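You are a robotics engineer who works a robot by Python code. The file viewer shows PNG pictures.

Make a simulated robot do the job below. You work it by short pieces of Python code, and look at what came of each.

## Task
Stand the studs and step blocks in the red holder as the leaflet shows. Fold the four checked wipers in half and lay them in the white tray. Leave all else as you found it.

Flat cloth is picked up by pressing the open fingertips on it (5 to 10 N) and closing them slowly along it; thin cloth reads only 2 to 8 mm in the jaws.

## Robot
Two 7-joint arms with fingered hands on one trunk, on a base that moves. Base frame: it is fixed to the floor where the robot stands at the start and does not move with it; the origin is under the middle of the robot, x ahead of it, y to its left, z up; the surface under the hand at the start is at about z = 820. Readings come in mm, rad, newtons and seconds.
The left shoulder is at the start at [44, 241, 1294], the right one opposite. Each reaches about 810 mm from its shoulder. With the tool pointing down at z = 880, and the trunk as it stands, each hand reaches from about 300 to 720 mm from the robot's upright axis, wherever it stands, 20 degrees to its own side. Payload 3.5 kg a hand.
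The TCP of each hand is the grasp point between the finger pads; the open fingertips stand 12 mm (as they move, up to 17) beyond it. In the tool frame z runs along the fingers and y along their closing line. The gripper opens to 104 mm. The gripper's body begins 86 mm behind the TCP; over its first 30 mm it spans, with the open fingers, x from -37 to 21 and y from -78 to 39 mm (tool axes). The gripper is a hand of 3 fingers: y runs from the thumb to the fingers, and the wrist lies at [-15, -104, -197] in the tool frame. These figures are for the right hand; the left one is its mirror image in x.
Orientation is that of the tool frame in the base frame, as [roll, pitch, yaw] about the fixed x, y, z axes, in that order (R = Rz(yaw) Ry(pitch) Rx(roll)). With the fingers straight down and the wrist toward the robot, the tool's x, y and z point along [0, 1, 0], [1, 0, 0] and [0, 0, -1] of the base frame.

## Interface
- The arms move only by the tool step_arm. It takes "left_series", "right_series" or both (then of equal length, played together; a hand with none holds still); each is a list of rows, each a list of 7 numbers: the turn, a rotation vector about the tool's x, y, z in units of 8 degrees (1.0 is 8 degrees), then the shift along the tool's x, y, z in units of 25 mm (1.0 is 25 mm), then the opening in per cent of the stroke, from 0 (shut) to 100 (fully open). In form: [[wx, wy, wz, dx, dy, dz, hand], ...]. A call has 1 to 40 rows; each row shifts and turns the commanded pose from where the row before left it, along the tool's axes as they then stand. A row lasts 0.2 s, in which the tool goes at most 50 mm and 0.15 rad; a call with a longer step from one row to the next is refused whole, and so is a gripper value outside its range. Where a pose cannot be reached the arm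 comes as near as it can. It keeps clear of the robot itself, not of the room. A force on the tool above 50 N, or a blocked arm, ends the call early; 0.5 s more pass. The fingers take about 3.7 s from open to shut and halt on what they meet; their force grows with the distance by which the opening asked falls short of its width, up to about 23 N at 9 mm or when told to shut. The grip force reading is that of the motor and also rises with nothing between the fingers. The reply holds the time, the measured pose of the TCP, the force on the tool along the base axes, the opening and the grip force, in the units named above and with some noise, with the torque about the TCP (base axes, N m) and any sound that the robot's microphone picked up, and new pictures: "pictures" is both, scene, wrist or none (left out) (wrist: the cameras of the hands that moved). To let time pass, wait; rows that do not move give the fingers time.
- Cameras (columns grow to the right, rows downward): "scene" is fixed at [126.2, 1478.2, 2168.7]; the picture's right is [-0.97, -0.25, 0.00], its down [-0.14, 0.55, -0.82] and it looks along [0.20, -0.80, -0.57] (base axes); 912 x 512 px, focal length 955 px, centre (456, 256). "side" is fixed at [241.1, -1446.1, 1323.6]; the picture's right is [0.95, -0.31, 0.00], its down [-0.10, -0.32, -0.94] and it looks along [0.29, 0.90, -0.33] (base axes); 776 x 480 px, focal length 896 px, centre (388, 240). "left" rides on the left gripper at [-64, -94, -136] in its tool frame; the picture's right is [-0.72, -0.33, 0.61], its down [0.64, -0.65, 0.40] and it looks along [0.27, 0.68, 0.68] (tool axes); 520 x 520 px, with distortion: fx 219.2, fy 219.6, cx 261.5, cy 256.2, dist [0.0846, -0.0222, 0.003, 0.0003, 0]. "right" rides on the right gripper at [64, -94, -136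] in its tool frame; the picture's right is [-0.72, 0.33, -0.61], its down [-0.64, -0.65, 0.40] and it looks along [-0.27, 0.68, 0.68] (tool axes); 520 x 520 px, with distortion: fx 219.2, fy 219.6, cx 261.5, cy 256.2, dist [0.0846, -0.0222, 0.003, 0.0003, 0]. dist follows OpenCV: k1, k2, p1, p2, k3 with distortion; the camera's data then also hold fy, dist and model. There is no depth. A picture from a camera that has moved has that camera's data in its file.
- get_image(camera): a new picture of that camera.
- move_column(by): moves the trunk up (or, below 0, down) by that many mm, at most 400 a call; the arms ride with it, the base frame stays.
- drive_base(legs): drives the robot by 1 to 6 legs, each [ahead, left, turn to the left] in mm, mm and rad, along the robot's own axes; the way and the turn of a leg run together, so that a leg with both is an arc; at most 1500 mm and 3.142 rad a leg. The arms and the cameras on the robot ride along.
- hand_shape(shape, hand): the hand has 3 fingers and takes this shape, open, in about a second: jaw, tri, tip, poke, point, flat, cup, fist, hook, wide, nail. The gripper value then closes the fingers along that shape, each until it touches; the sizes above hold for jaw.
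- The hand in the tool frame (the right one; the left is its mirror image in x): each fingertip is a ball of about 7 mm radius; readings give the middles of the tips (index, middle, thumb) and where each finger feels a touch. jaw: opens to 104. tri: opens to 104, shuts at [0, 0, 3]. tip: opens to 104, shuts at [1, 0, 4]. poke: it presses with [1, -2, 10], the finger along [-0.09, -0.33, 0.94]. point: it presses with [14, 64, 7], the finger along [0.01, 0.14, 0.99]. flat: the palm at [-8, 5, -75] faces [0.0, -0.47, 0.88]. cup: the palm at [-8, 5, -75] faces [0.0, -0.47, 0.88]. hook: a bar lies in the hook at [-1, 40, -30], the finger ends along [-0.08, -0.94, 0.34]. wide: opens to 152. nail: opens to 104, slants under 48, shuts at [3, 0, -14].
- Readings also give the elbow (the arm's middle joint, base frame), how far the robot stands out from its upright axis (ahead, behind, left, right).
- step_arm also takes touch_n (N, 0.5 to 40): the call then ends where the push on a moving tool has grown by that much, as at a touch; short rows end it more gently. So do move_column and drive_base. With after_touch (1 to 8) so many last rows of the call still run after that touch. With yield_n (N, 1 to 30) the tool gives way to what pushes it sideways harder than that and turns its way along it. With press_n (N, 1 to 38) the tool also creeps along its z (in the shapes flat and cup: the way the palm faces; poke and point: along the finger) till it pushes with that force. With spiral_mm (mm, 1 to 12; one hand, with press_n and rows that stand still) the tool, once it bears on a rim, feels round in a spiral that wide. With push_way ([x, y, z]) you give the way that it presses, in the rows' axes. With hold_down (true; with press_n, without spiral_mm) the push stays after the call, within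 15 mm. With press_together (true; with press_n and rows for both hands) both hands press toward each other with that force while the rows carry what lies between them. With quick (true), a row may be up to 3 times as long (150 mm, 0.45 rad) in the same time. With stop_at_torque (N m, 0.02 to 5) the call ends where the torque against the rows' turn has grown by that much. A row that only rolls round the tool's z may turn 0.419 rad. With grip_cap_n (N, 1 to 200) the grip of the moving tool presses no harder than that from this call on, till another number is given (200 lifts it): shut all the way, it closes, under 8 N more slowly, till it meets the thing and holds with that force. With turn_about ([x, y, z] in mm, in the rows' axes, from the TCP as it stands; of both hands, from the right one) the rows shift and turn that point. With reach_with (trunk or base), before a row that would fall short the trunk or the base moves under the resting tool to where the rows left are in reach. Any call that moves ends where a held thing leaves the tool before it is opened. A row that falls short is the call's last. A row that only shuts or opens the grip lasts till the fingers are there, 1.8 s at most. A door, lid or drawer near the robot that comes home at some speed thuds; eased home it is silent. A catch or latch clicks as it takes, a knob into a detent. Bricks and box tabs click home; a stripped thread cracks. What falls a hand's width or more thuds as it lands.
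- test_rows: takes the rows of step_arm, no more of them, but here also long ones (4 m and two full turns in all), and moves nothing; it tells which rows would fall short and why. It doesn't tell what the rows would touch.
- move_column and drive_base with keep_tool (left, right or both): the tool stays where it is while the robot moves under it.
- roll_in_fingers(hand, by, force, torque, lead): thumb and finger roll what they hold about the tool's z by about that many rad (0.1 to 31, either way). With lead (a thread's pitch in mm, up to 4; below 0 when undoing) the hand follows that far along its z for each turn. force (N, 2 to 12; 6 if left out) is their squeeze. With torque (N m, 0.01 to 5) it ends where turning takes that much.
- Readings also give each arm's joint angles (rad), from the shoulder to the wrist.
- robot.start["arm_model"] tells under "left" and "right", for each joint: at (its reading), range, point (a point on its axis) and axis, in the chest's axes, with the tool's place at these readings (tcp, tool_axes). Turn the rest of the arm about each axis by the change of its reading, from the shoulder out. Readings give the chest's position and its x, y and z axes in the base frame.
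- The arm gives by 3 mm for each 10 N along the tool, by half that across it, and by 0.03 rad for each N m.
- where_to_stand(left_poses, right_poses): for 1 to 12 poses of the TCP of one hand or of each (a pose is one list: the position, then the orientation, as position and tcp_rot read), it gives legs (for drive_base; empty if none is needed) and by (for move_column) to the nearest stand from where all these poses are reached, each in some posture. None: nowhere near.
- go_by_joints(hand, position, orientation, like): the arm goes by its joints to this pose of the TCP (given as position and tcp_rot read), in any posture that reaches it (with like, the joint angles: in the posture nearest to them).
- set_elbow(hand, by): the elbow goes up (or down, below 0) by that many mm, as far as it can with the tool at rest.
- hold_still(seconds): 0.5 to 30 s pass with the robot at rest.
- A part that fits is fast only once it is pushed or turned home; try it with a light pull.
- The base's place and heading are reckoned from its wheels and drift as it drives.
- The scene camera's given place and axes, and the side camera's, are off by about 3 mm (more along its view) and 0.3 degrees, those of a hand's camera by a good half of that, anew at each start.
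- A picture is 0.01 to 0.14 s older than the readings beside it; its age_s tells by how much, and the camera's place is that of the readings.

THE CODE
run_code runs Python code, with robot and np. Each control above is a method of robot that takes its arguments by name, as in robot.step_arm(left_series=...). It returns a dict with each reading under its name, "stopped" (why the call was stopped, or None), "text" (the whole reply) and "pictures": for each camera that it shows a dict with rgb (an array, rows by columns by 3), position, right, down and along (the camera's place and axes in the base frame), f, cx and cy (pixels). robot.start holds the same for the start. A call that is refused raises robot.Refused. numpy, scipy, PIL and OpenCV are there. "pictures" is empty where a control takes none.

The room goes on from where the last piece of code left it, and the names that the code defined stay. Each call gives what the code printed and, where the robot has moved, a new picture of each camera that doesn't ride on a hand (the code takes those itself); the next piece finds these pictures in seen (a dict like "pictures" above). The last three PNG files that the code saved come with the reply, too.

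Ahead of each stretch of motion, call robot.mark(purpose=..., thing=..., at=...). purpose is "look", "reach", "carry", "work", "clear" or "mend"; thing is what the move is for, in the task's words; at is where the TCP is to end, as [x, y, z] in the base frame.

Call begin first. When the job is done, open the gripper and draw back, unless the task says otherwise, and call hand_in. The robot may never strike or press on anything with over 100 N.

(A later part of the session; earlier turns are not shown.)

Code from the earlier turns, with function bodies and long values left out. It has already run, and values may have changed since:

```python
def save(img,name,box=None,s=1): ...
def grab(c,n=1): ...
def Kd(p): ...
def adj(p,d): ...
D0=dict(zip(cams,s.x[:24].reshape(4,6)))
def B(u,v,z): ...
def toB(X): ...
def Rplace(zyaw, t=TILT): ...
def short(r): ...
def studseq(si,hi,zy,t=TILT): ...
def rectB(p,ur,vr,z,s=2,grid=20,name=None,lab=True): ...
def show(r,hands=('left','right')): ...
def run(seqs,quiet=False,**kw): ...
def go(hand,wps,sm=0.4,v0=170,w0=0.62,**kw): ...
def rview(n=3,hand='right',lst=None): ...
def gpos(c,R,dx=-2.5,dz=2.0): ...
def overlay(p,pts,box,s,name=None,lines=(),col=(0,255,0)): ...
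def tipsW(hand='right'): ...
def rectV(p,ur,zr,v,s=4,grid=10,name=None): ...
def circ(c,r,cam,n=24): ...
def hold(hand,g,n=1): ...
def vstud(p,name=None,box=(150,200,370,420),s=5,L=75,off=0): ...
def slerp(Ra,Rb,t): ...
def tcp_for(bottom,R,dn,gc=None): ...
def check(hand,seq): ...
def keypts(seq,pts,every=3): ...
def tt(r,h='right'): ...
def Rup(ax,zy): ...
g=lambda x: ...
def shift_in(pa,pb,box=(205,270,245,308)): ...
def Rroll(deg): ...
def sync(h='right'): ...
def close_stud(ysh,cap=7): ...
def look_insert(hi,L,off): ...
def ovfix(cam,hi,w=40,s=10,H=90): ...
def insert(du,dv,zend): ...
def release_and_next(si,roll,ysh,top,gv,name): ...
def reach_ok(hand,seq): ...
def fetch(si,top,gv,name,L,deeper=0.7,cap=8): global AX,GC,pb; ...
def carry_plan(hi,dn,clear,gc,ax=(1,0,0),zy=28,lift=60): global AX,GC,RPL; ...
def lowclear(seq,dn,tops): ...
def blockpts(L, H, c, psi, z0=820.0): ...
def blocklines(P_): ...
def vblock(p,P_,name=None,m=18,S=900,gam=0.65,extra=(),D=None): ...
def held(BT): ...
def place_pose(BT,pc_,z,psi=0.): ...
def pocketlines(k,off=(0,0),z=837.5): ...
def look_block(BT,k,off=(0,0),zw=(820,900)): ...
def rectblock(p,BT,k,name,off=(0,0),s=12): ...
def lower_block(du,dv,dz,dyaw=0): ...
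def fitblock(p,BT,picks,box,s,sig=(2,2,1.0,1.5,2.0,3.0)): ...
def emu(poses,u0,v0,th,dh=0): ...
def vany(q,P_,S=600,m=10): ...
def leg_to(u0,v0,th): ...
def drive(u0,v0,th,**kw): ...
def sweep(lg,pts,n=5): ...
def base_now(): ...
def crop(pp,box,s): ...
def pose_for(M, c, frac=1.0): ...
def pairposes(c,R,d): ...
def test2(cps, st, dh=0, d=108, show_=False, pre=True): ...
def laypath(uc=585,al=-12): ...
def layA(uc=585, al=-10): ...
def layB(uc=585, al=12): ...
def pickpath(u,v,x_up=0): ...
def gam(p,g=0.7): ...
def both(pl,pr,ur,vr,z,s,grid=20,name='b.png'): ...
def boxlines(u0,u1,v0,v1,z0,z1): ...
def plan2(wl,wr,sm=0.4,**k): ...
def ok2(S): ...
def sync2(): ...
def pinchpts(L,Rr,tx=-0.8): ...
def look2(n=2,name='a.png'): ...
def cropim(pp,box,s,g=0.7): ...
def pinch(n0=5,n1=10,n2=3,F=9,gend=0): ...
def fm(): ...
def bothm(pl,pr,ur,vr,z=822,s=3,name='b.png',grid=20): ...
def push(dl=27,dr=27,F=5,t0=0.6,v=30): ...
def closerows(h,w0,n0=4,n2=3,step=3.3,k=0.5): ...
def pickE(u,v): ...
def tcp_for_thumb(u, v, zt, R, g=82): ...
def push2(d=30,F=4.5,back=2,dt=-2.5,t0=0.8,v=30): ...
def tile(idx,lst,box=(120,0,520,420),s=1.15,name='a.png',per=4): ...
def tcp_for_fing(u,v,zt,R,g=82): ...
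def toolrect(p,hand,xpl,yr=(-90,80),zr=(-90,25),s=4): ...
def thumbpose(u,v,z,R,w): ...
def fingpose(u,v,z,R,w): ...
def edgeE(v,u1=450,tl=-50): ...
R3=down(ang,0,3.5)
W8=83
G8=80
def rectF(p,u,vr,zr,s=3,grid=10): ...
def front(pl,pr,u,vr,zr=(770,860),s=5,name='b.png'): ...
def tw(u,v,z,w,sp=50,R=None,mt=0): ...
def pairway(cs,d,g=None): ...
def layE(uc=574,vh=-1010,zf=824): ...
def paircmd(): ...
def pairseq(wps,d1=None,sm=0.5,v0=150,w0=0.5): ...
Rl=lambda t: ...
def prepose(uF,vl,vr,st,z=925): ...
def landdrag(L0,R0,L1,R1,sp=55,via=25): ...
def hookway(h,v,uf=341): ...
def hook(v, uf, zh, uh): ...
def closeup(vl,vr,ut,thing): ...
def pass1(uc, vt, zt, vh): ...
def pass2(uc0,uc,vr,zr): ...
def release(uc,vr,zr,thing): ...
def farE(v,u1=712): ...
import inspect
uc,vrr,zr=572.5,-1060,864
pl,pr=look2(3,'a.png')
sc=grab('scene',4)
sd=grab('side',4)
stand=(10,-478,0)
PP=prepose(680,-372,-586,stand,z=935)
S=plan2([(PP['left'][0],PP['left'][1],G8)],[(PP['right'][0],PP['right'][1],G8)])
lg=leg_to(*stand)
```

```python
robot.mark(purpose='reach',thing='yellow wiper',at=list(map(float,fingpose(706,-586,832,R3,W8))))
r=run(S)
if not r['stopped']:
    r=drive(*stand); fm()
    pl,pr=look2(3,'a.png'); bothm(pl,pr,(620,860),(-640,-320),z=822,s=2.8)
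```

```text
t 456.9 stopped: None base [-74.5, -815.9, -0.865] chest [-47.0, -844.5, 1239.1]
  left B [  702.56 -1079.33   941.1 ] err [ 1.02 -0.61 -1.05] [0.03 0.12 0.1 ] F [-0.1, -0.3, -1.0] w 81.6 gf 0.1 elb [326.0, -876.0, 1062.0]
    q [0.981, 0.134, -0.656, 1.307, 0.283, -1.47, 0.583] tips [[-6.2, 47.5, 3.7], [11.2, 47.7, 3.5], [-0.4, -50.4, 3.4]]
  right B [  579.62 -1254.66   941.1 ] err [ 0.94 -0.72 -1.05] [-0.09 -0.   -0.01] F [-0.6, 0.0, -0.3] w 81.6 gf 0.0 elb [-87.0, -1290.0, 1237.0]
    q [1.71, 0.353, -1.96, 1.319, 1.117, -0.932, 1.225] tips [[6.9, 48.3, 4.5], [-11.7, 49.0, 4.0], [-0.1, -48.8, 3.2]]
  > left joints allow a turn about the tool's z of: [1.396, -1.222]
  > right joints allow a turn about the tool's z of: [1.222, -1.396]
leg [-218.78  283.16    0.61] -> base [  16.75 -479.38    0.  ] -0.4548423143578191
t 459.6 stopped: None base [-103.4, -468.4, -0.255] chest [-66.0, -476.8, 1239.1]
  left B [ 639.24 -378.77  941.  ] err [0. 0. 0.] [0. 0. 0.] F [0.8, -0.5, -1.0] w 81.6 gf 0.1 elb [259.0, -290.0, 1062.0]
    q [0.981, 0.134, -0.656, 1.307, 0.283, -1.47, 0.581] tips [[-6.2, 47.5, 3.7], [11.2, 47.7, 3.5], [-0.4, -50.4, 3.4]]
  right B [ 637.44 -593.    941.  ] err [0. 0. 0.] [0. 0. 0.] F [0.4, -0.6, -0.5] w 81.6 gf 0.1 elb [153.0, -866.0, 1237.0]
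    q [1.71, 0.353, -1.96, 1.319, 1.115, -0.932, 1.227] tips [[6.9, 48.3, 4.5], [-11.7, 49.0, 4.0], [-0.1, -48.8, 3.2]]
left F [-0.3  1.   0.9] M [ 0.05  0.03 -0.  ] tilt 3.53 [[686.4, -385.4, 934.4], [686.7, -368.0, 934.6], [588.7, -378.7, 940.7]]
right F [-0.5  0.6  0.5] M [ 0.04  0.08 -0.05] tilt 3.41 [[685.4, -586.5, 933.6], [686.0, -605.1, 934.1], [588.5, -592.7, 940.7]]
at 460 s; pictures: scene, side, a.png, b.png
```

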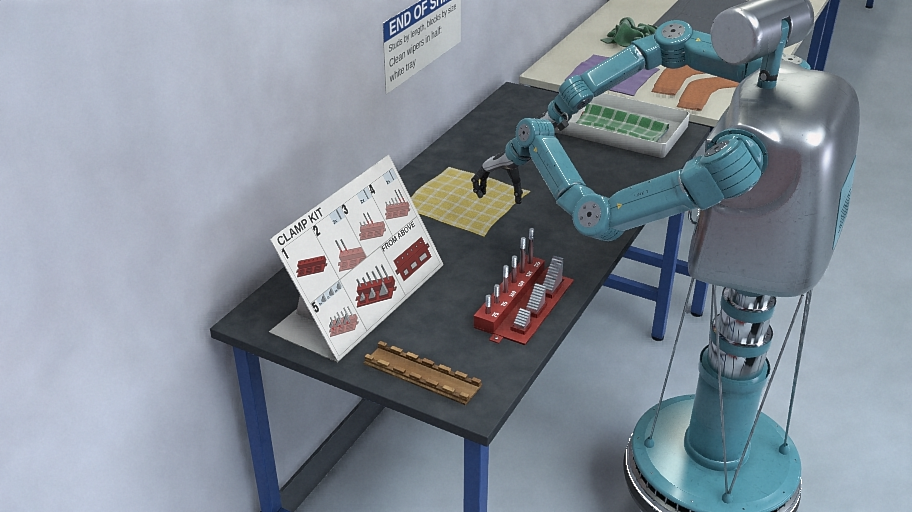

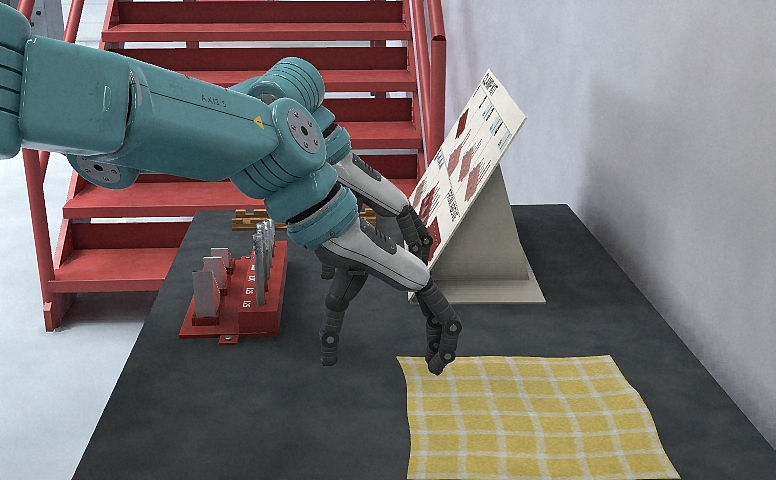

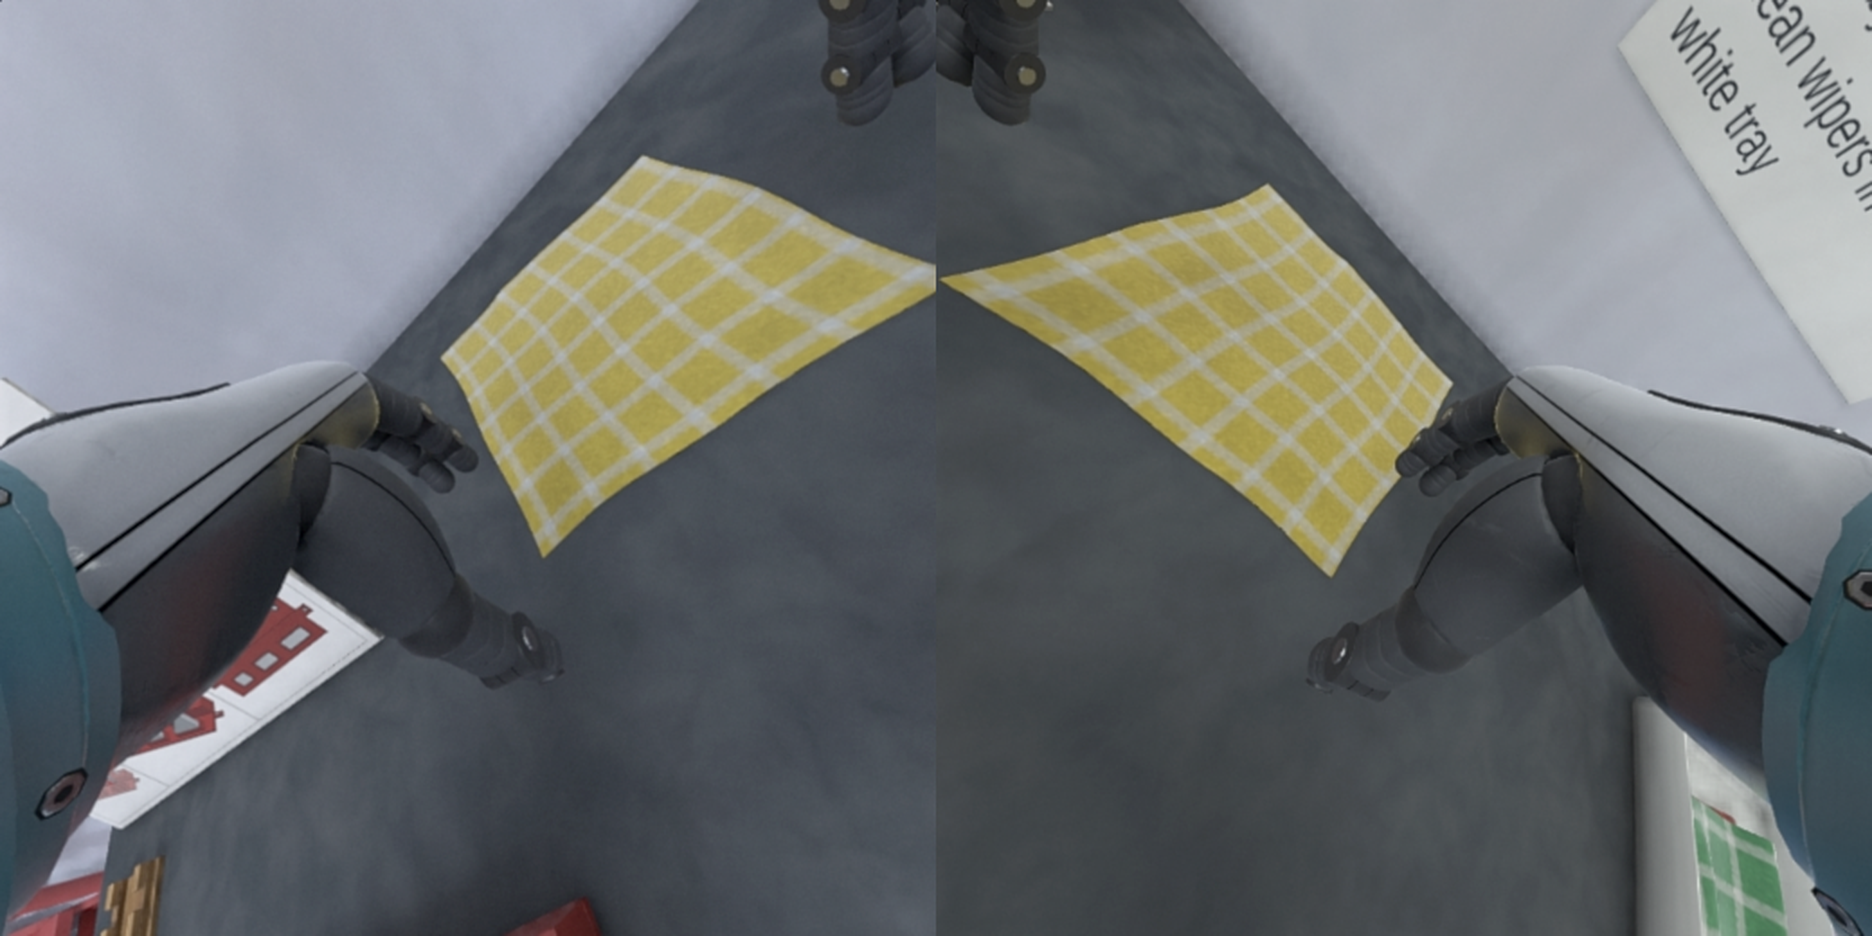

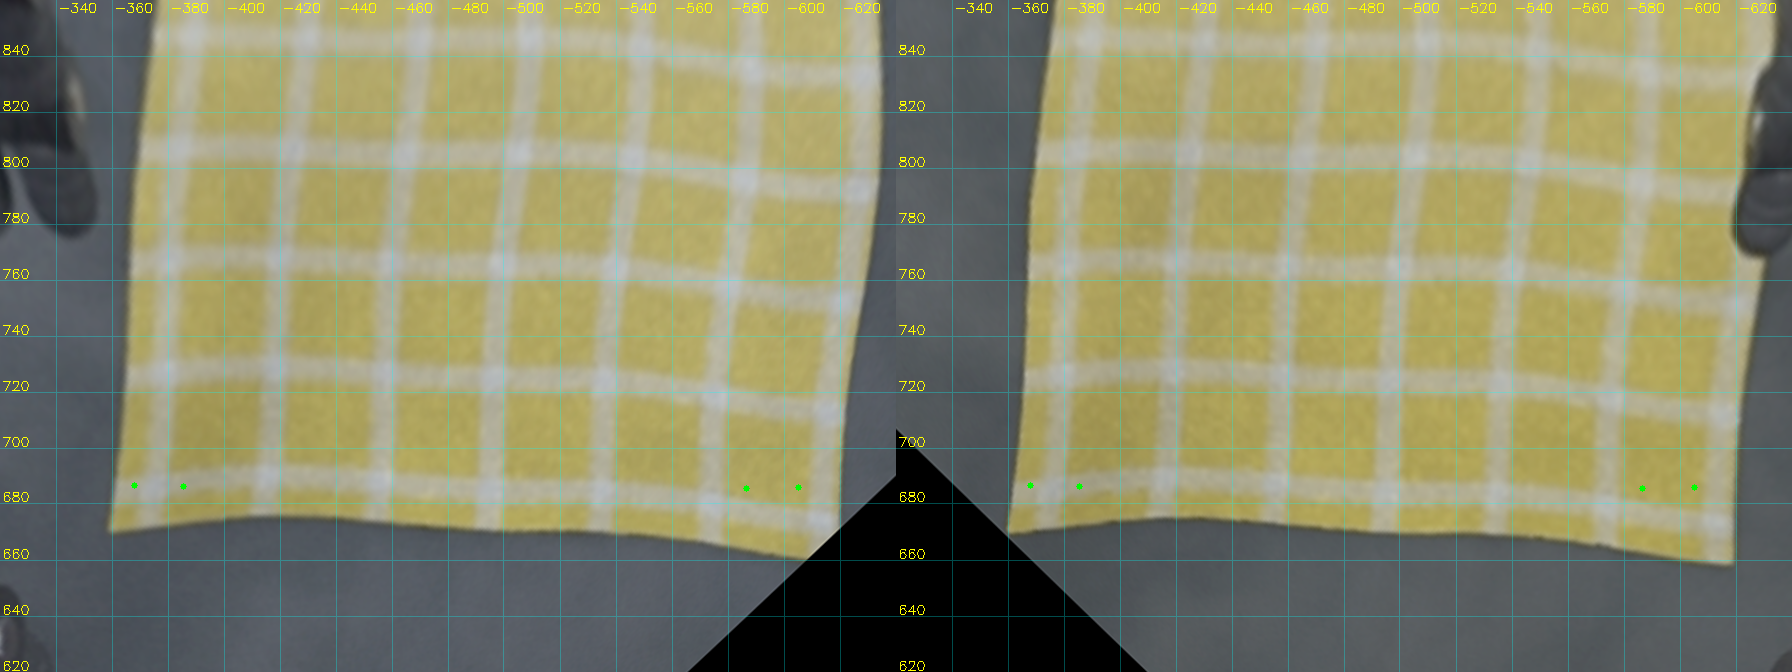

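```python
sync2()
L0,R0=(720,-386),(709,-599); L1,R1=(562,-385.5),(562,-599.5)
S,Df,er=landdrag(L0,R0,L1,R1,sp=65)
robot.mark(purpose='reach',thing='yellow wiper',at=list(map(float,fingpose(*R0,832,R3,W8))))
if ok2(S):
    r=run(S); fm()
    if not r['stopped']:
        robot.mark(purpose='work',thing='yellow wiper, slide it to the bench edge',at=list(map(float,er)))
        r=run(Df(),press_n=5,hold_down=True); fm()
        pl,pr=look2(3,'a.png'); bothm(pl,pr,(470,700),(-650,-330),z=822,s=2.8)
```

```text
t 461.6 stopped: None base [-103.5, -468.2, -0.255] chest [-66.4, -476.3, 1238.9]
  left B [ 671.15 -385.21  839.  ] err [-0.47  0.94 -0.15] [0.2  0.18 0.08] F [0.5, 0.1, -0.4] w 81.6 gf 0.1 elb [252.0, -329.0, 1066.0]
    q [0.998, 0.007, -0.682, 0.81, 0.225, -1.068, 0.55] tips [[-6.2, 47.5, 3.7], [11.2, 47.7, 3.5], [-0.4, -50.4, 3.4]]
  right B [ 660.96 -598.91  839.3 ] err [0.13 0.06 0.15] [0.03 0.   0.03] F [0.0, -0.4, 0.1] w 81.6 gf 0.1 elb [164.0, -826.0, 1168.0]
    q [1.48, 0.213, -1.986, 0.942, 1.098, -0.724, 1.108] tips [[6.9, 48.3, 4.5], [-11.7, 49.0, 4.0], [-0.1, -48.8, 3.2]]
  > left joints allow a turn about the tool's z of: [0.698, -0.524]
  > right joints allow a turn about the tool's z of: [0.698, -0.349]
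left F [0.2 0.5 0.4] M [ 0.01 -0.03  0.  ] tilt 3.7 [[718.3, -391.5, 832.2], [718.5, -374.1, 832.5], [620.6, -385.5, 838.9]]
right F [-0.4  0.1 -0.1] M [ 0.03  0.06 -0.04] tilt 3.53 [[708.9, -592.0, 831.8], [709.6, -610.6, 832.3], [612.1, -599.0, 839.1]]
t 465.8 stopped: None base [-103.5, -468.2, -0.255] chest [-66.4, -476.3, 1238.9]
  left B [ 515.76 -385.29  835.2 ] err [ 1.9  -0.27 -3.95] [-0.72 -0.11  0.04] F [3.4, 0.2, 4.6] w 81.9 gf 0.0 elb [167.0, -234.0, 975.0]
    q [0.531, 0.239, -0.721, 1.733, 0.063, -1.45, 0.75] tips [[-6.5, 48.9, 3.9], [11.2, 47.7, 3.5], [-0.4, -50.4, 3.4]]
  right B [ 515.77 -598.53  835.1 ] err [ 2.1   0.46 -4.05] [-0.72 -0.12 -0.02] F [3.9, -1.5, 3.9] w 82.2 gf 0.0 elb [118.0, -904.0, 1171.0]
    q [1.473, 0.513, -1.995, 1.756, 0.597, -1.063, 1.67] tips [[6.9, 48.3, 4.5], [-10.7, 49.8, 4.5], [-0.1, -48.8, 3.2]]
  > left joints allow a turn about the tool's z of: [2.269, -1.396]
  > right joints allow a turn about the tool's z of: [2.094, -0.873]
left F [ 1.   3.  -4.8] M [-0.24  0.01  0.02] tilt 2.78 [[564.4, -391.8, 828.9], [563.2, -374.1, 829.4], [465.3, -385.7, 834.3]]
right F [-0.5  4.  -4.1] M [-0.1  -0.05 -0.04] tilt 2.78 [[563.8, -591.6, 828.2], [565.3, -609.2, 828.2], [466.9, -598.7, 834.3]]
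at 466 s; pictures: scene, side, a.png, b.png
```

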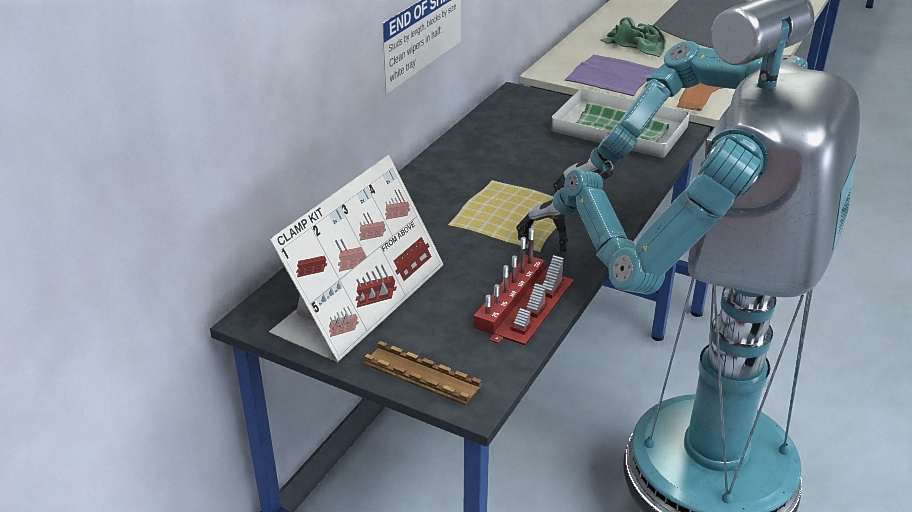

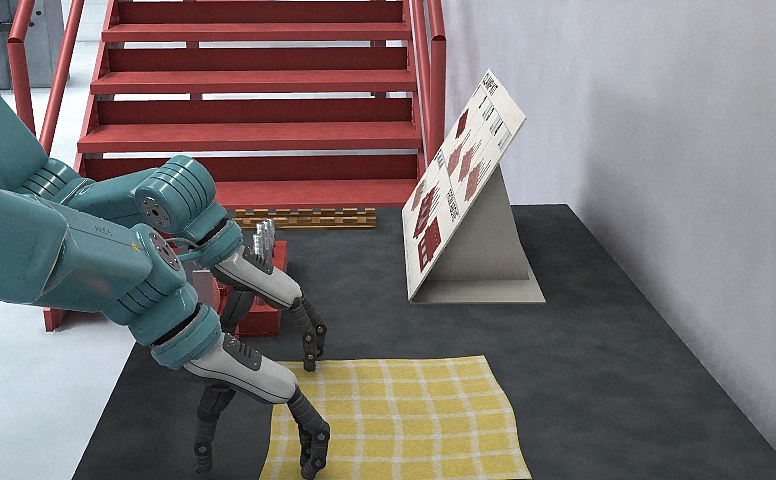

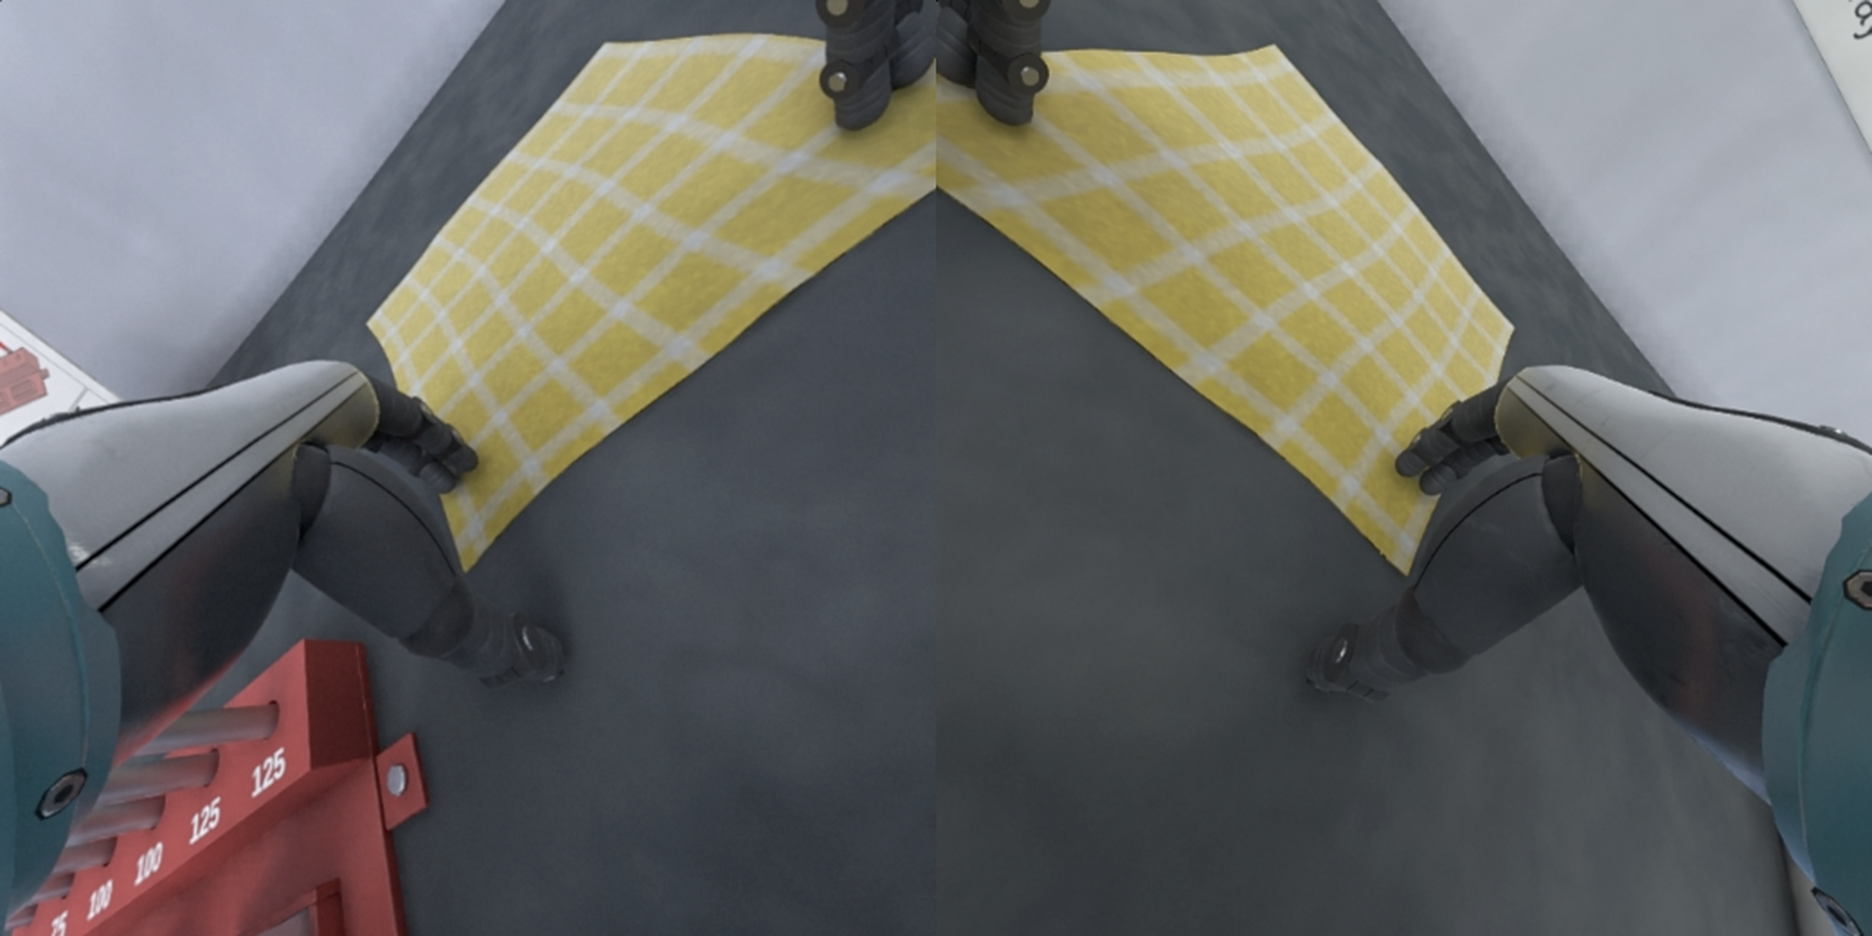

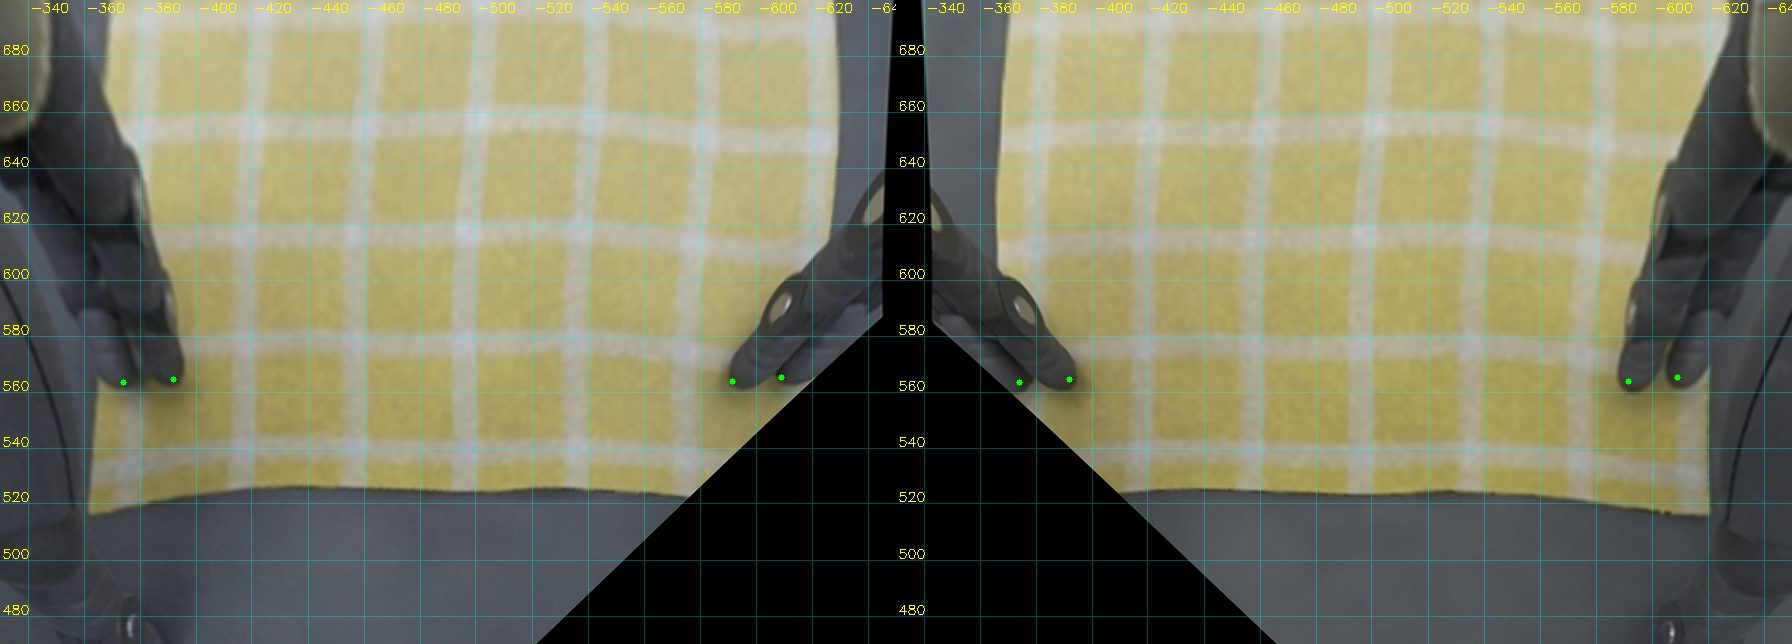

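```python
robot.mark(purpose='work',thing='yellow wiper, slide it to the bench edge',at=list(map(float,B(414,-598,835))))
r=drive(-85,-478.6,-0.45); fm()
pl,pr=look2(3,'a.png'); bothm(pl,pr,(300,520),(-650,-330),z=821,s=2.8)
```

```text
leg [-101.61   -0.18   -0.  ] -> base [ -81.75 -477.82    0.  ] -0.4714523739167724
t 467.6 stopped: None base [-198.4, -442.3, -0.259] chest [-164.3, -450.1, 1239.0]
  left B [ 413.31 -385.66  834.8 ] err [0. 0. 0.] [0. 0. 0.] F [-2.0, -0.7, 5.4] w 79.7 gf 0.1 elb [70.0, -209.0, 975.0]
    q [0.529, 0.239, -0.723, 1.733, 0.063, -1.452, 0.75] tips [[-6.5, 48.9, 3.9], [11.0, 44.4, 4.1], [-0.4, -50.4, 3.4]]
  right B [ 411.98 -597.29  834.9 ] err [0. 0. 0.] [0. 0. 0.] F [-3.5, 0.7, 5.4] w 79.4 gf 0.0 elb [21.0, -878.0, 1170.0]
    q [1.473, 0.513, -1.997, 1.761, 0.602, -1.066, 1.672] tips [[6.3, 49.0, 4.6], [-10.5, 43.4, 4.2], [-0.1, -48.8, 3.2]]
left F [-1.2 -2.  -5.3] M [-0.25  0.11 -0.02] tilt 2.9 [[461.9, -392.3, 828.4], [457.5, -374.8, 828.4], [362.8, -385.9, 834.0]]
right F [-0.2 -3.9 -5.2] M [-0.2  -0.02  0.03] tilt 3.19 [[460.7, -591.0, 827.6], [455.1, -607.8, 828.3], [363.1, -597.4, 834.4]]
at 468 s; pictures: scene, side, a.png, b.png
```

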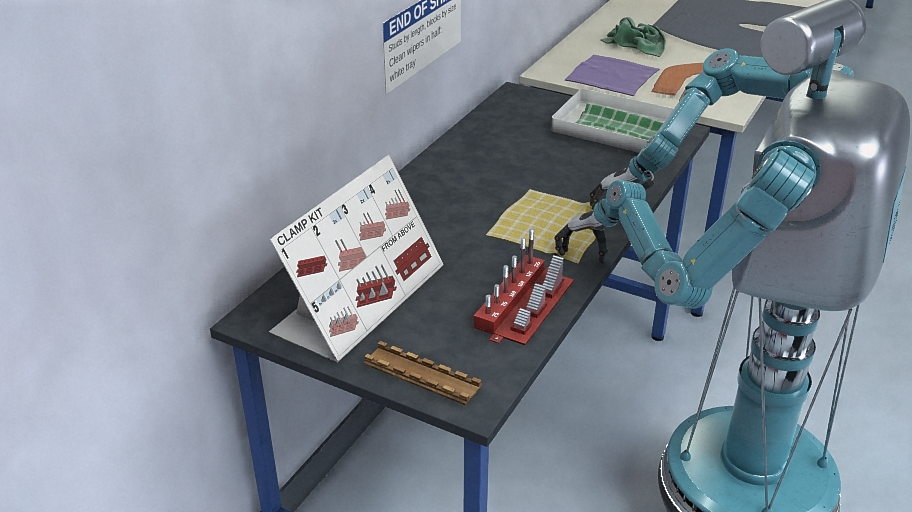

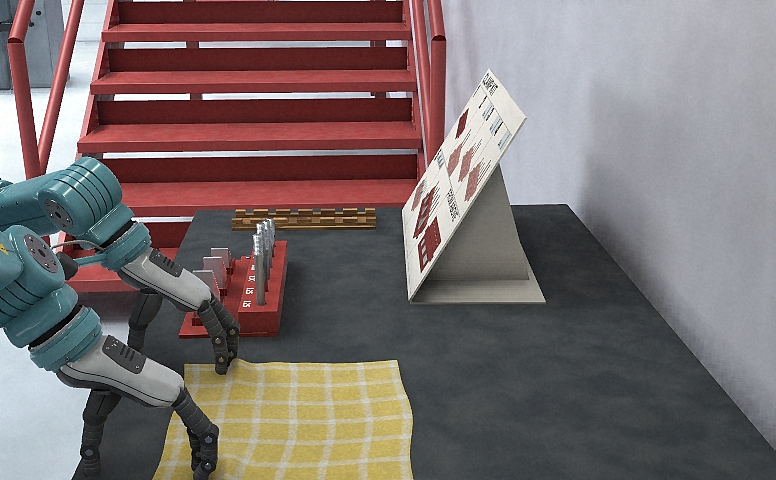

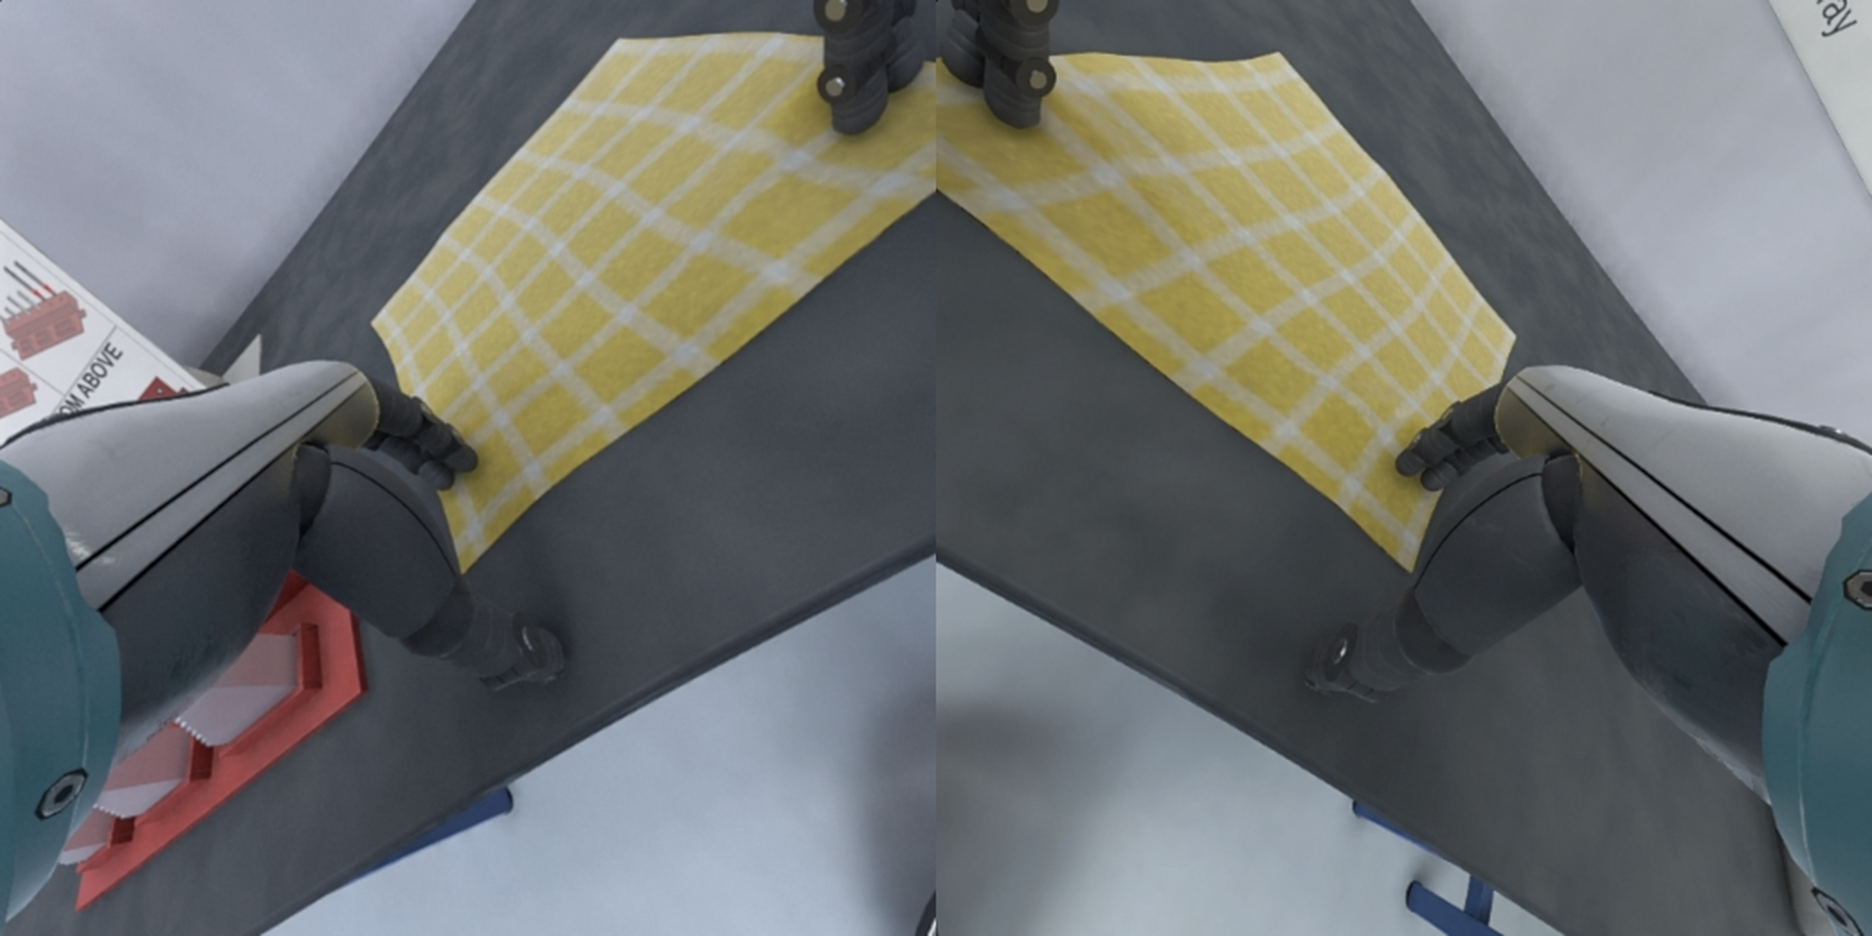

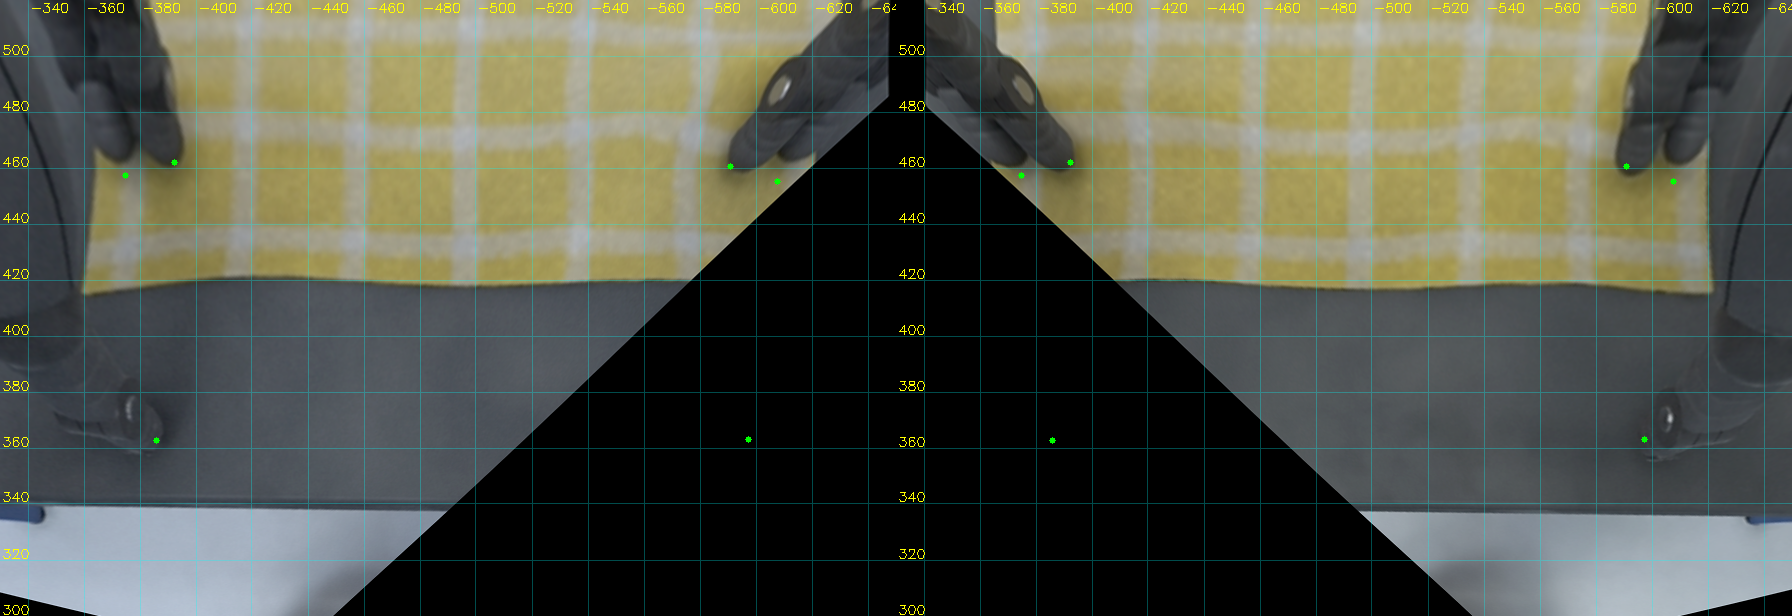

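```python
robot.mark(purpose='work',thing='yellow wiper, slide its hem over the bench edge',at=list(map(float,B(302,-597,835))))
r=push(110,112,F=5,t0=0.2,v=70)
pl,pr=look2(3,'a.png'); bothm(pl,pr,(280,420),(-650,-330),z=822,s=2.8)
```

```text
t 470.7 stopped: None base [-198.4, -442.3, -0.259] chest [-162.7, -450.5, 1238.9]
  left B [ 306.79 -385.85  834.2 ] err [ 3.25 -1.34 -0.6 ] [-0.8  0.   0. ] F [3.3, -0.8, 4.2] w 81.6 gf 0.1 elb [4.0, -165.1, 952.0]
    q [0.269, 0.33, -0.796, 2.114, -0.103, -1.578, 0.848] tips [[-6.5, 48.9, 3.9], [11.3, 48.3, 3.4], [-0.4, -50.4, 3.4]]
  right B [ 302.98 -596.67  835.1 ] err [ 3.04 -0.22  0.2 ] [-0.69 -0.   -0.06] F [3.2, -0.7, 3.8] w 82.6 gf 0.0 elb [-6.0, -897.0, 1144.0]
    q [1.36, 0.606, -2.012, 2.155, 0.372, -1.368, 1.871] tips [[6.3, 49.0, 4.6], [-11.0, 49.1, 3.7], [-0.1, -48.8, 3.2]]
  > left joints allow a turn about the tool's z of: [4.363, -0.873]
  > right joints allow a turn about the tool's z of: [1.571, -1.222]
left F [ 0.   3.2 -4.3] M [-0.34  0.02  0.06] tilt 2.1 [[355.5, -392.5, 828.5], [355.0, -374.7, 829.0], [256.3, -386.1, 832.6]]
right F [ 0.1  3.1 -3.9] M [-0.13 -0.03 -0.04] tilt 2.5 [[351.7, -590.4, 828.4], [351.9, -607.7, 829.3], [254.1, -596.8, 834.0]]
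at 471 s; pictures: scene, side, a.png, b.png
```

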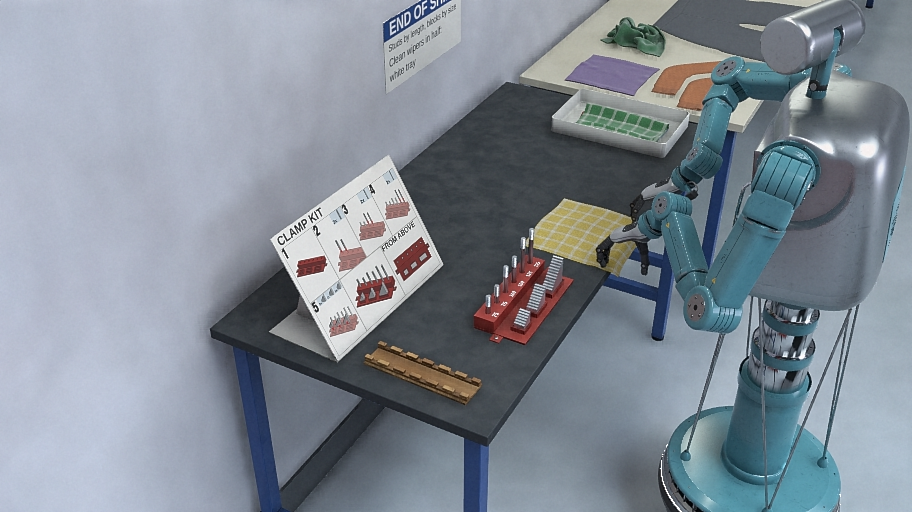

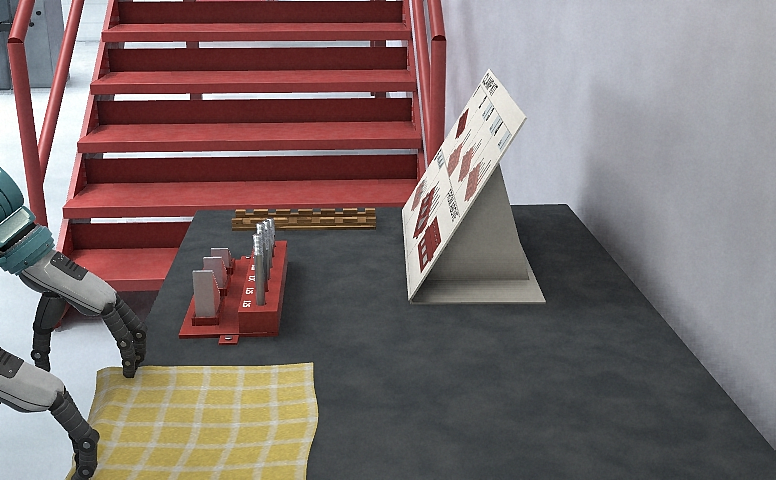

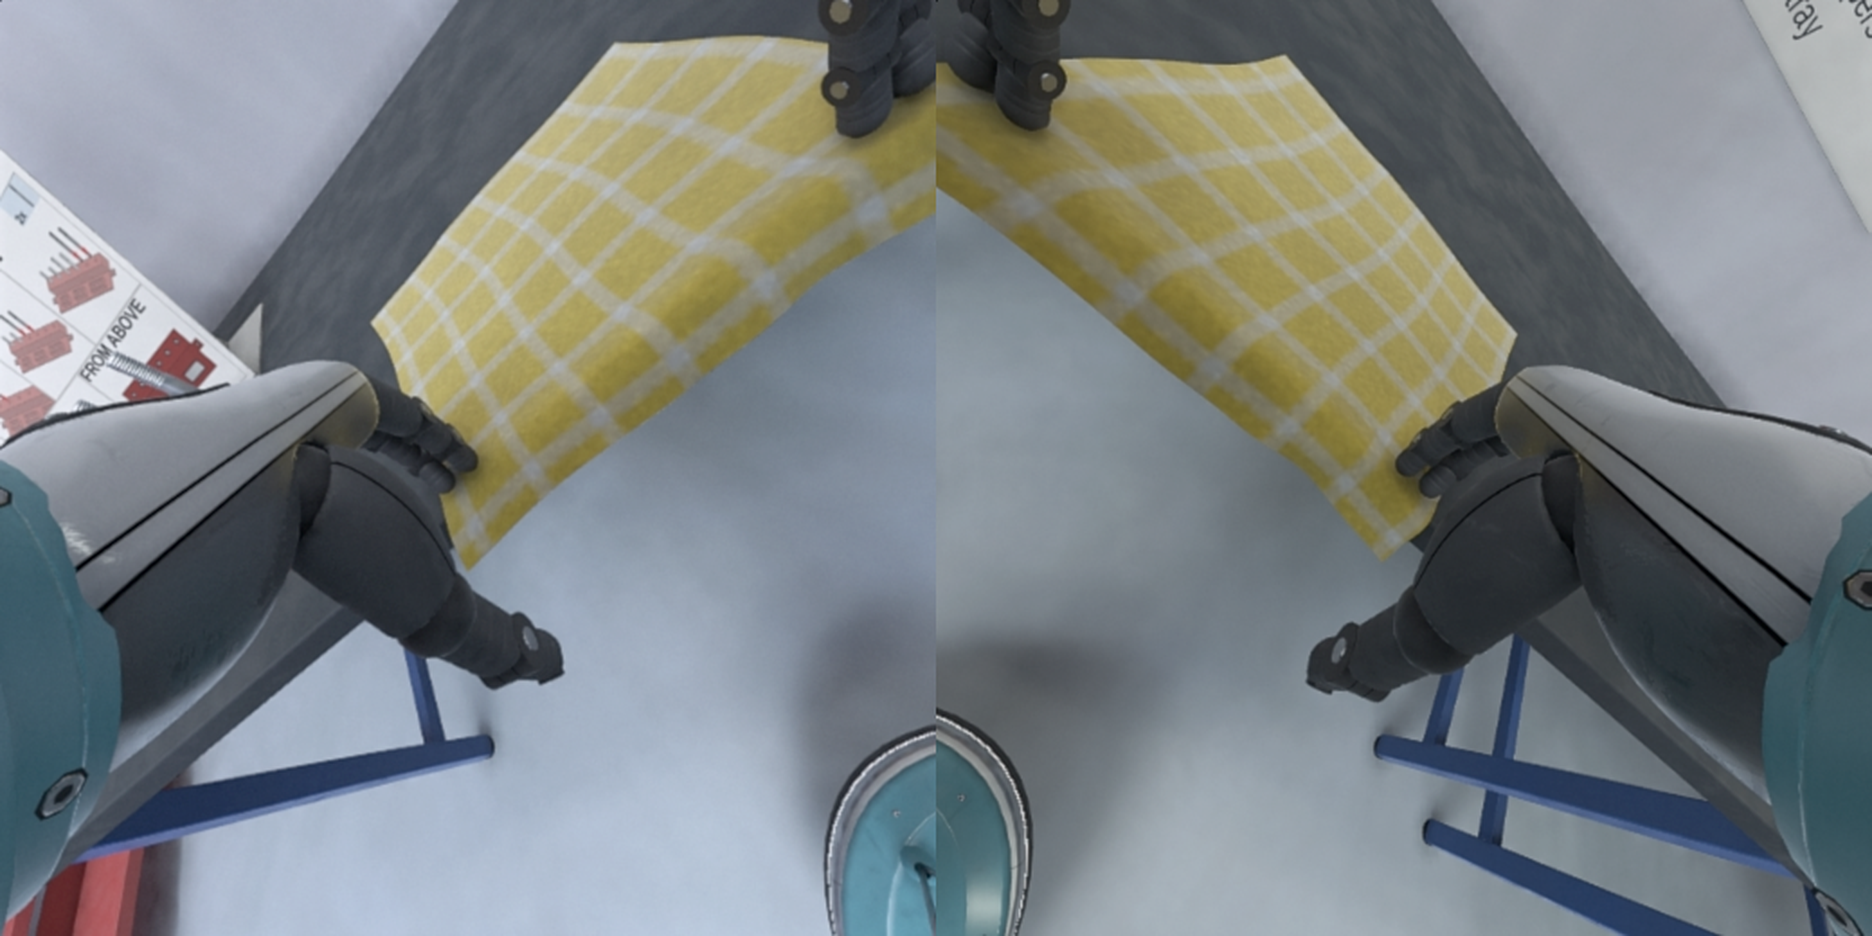

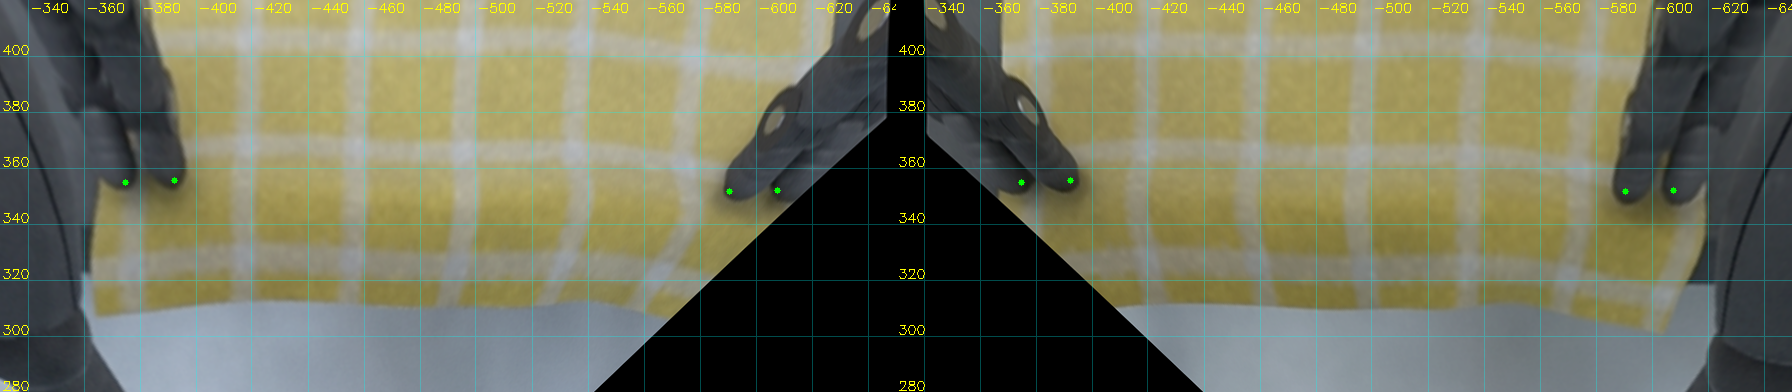

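```python
vl,vr=-385.5,-596
sync2()
robot.mark(purpose='reach',thing='yellow wiper, thumbs under the near corners',at=list(map(float,hookway('right',vr)[-1][0])))
S=plan2(hookway('left',vl,344),hookway('right',vr,341))
if ok2(S):
    r=run(S); fm()
    pl,pr=look2(3,'a.png'); front(pl,pr,319,(-645,-345))
```

```text
t 474.0 stopped: None base [-198.4, -442.3, -0.259] chest [-162.7, -450.5, 1238.6]
  left B [ 320.27 -385.68  812.  ] err [-3.15  0.62 -2.59] [ 0.9  -0.01 -0.27] F [2.0, 4.0, 0.8] w 49.9 gf 0.0 elb [-62.0, -137.0, 947.0]
    q [0.045, 0.38, -1.079, 1.609, -1.681, -1.134, 1.97] tips [[-5.9, 33.1, 4.1], [10.2, 32.3, 4.3], [-0.2, -32.9, 2.1]]
  right B [ 317.45 -596.35  811.5 ] err [-3.02  0.42 -3.09] [ 0.78 -0.08  0.26] F [-0.8, 1.9, -0.9] w 49.0 gf 0.1 elb [-92.0, -837.0, 998.0]
    q [0.703, 0.475, -2.002, 1.644, -1.115, -1.754, 2.121] tips [[5.6, 32.2, 4.8], [-11.1, 31.2, 4.1], [0.1, -31.9, 2.5]]
  > left joints allow a turn about the tool's z of: [4.887, -1.222]
  > right joints allow a turn about the tool's z of: [1.92, -4.887]
left F [4.4 1.2 0.4] M [ 0.12 -0.58  0.35] tilt -57.1 [[341.7, -391.4, 837.6], [341.4, -375.3, 836.7], [304.2, -386.0, 783.2]]
right F [ 1.6 -1.4 -0.6] M [-0.13 -0.18  0.01] tilt -57.21 [[338.9, -590.9, 836.0], [337.8, -607.6, 835.5], [302.3, -596.1, 783.3]]
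at 474 s; pictures: scene, side, a.png, b.png
```

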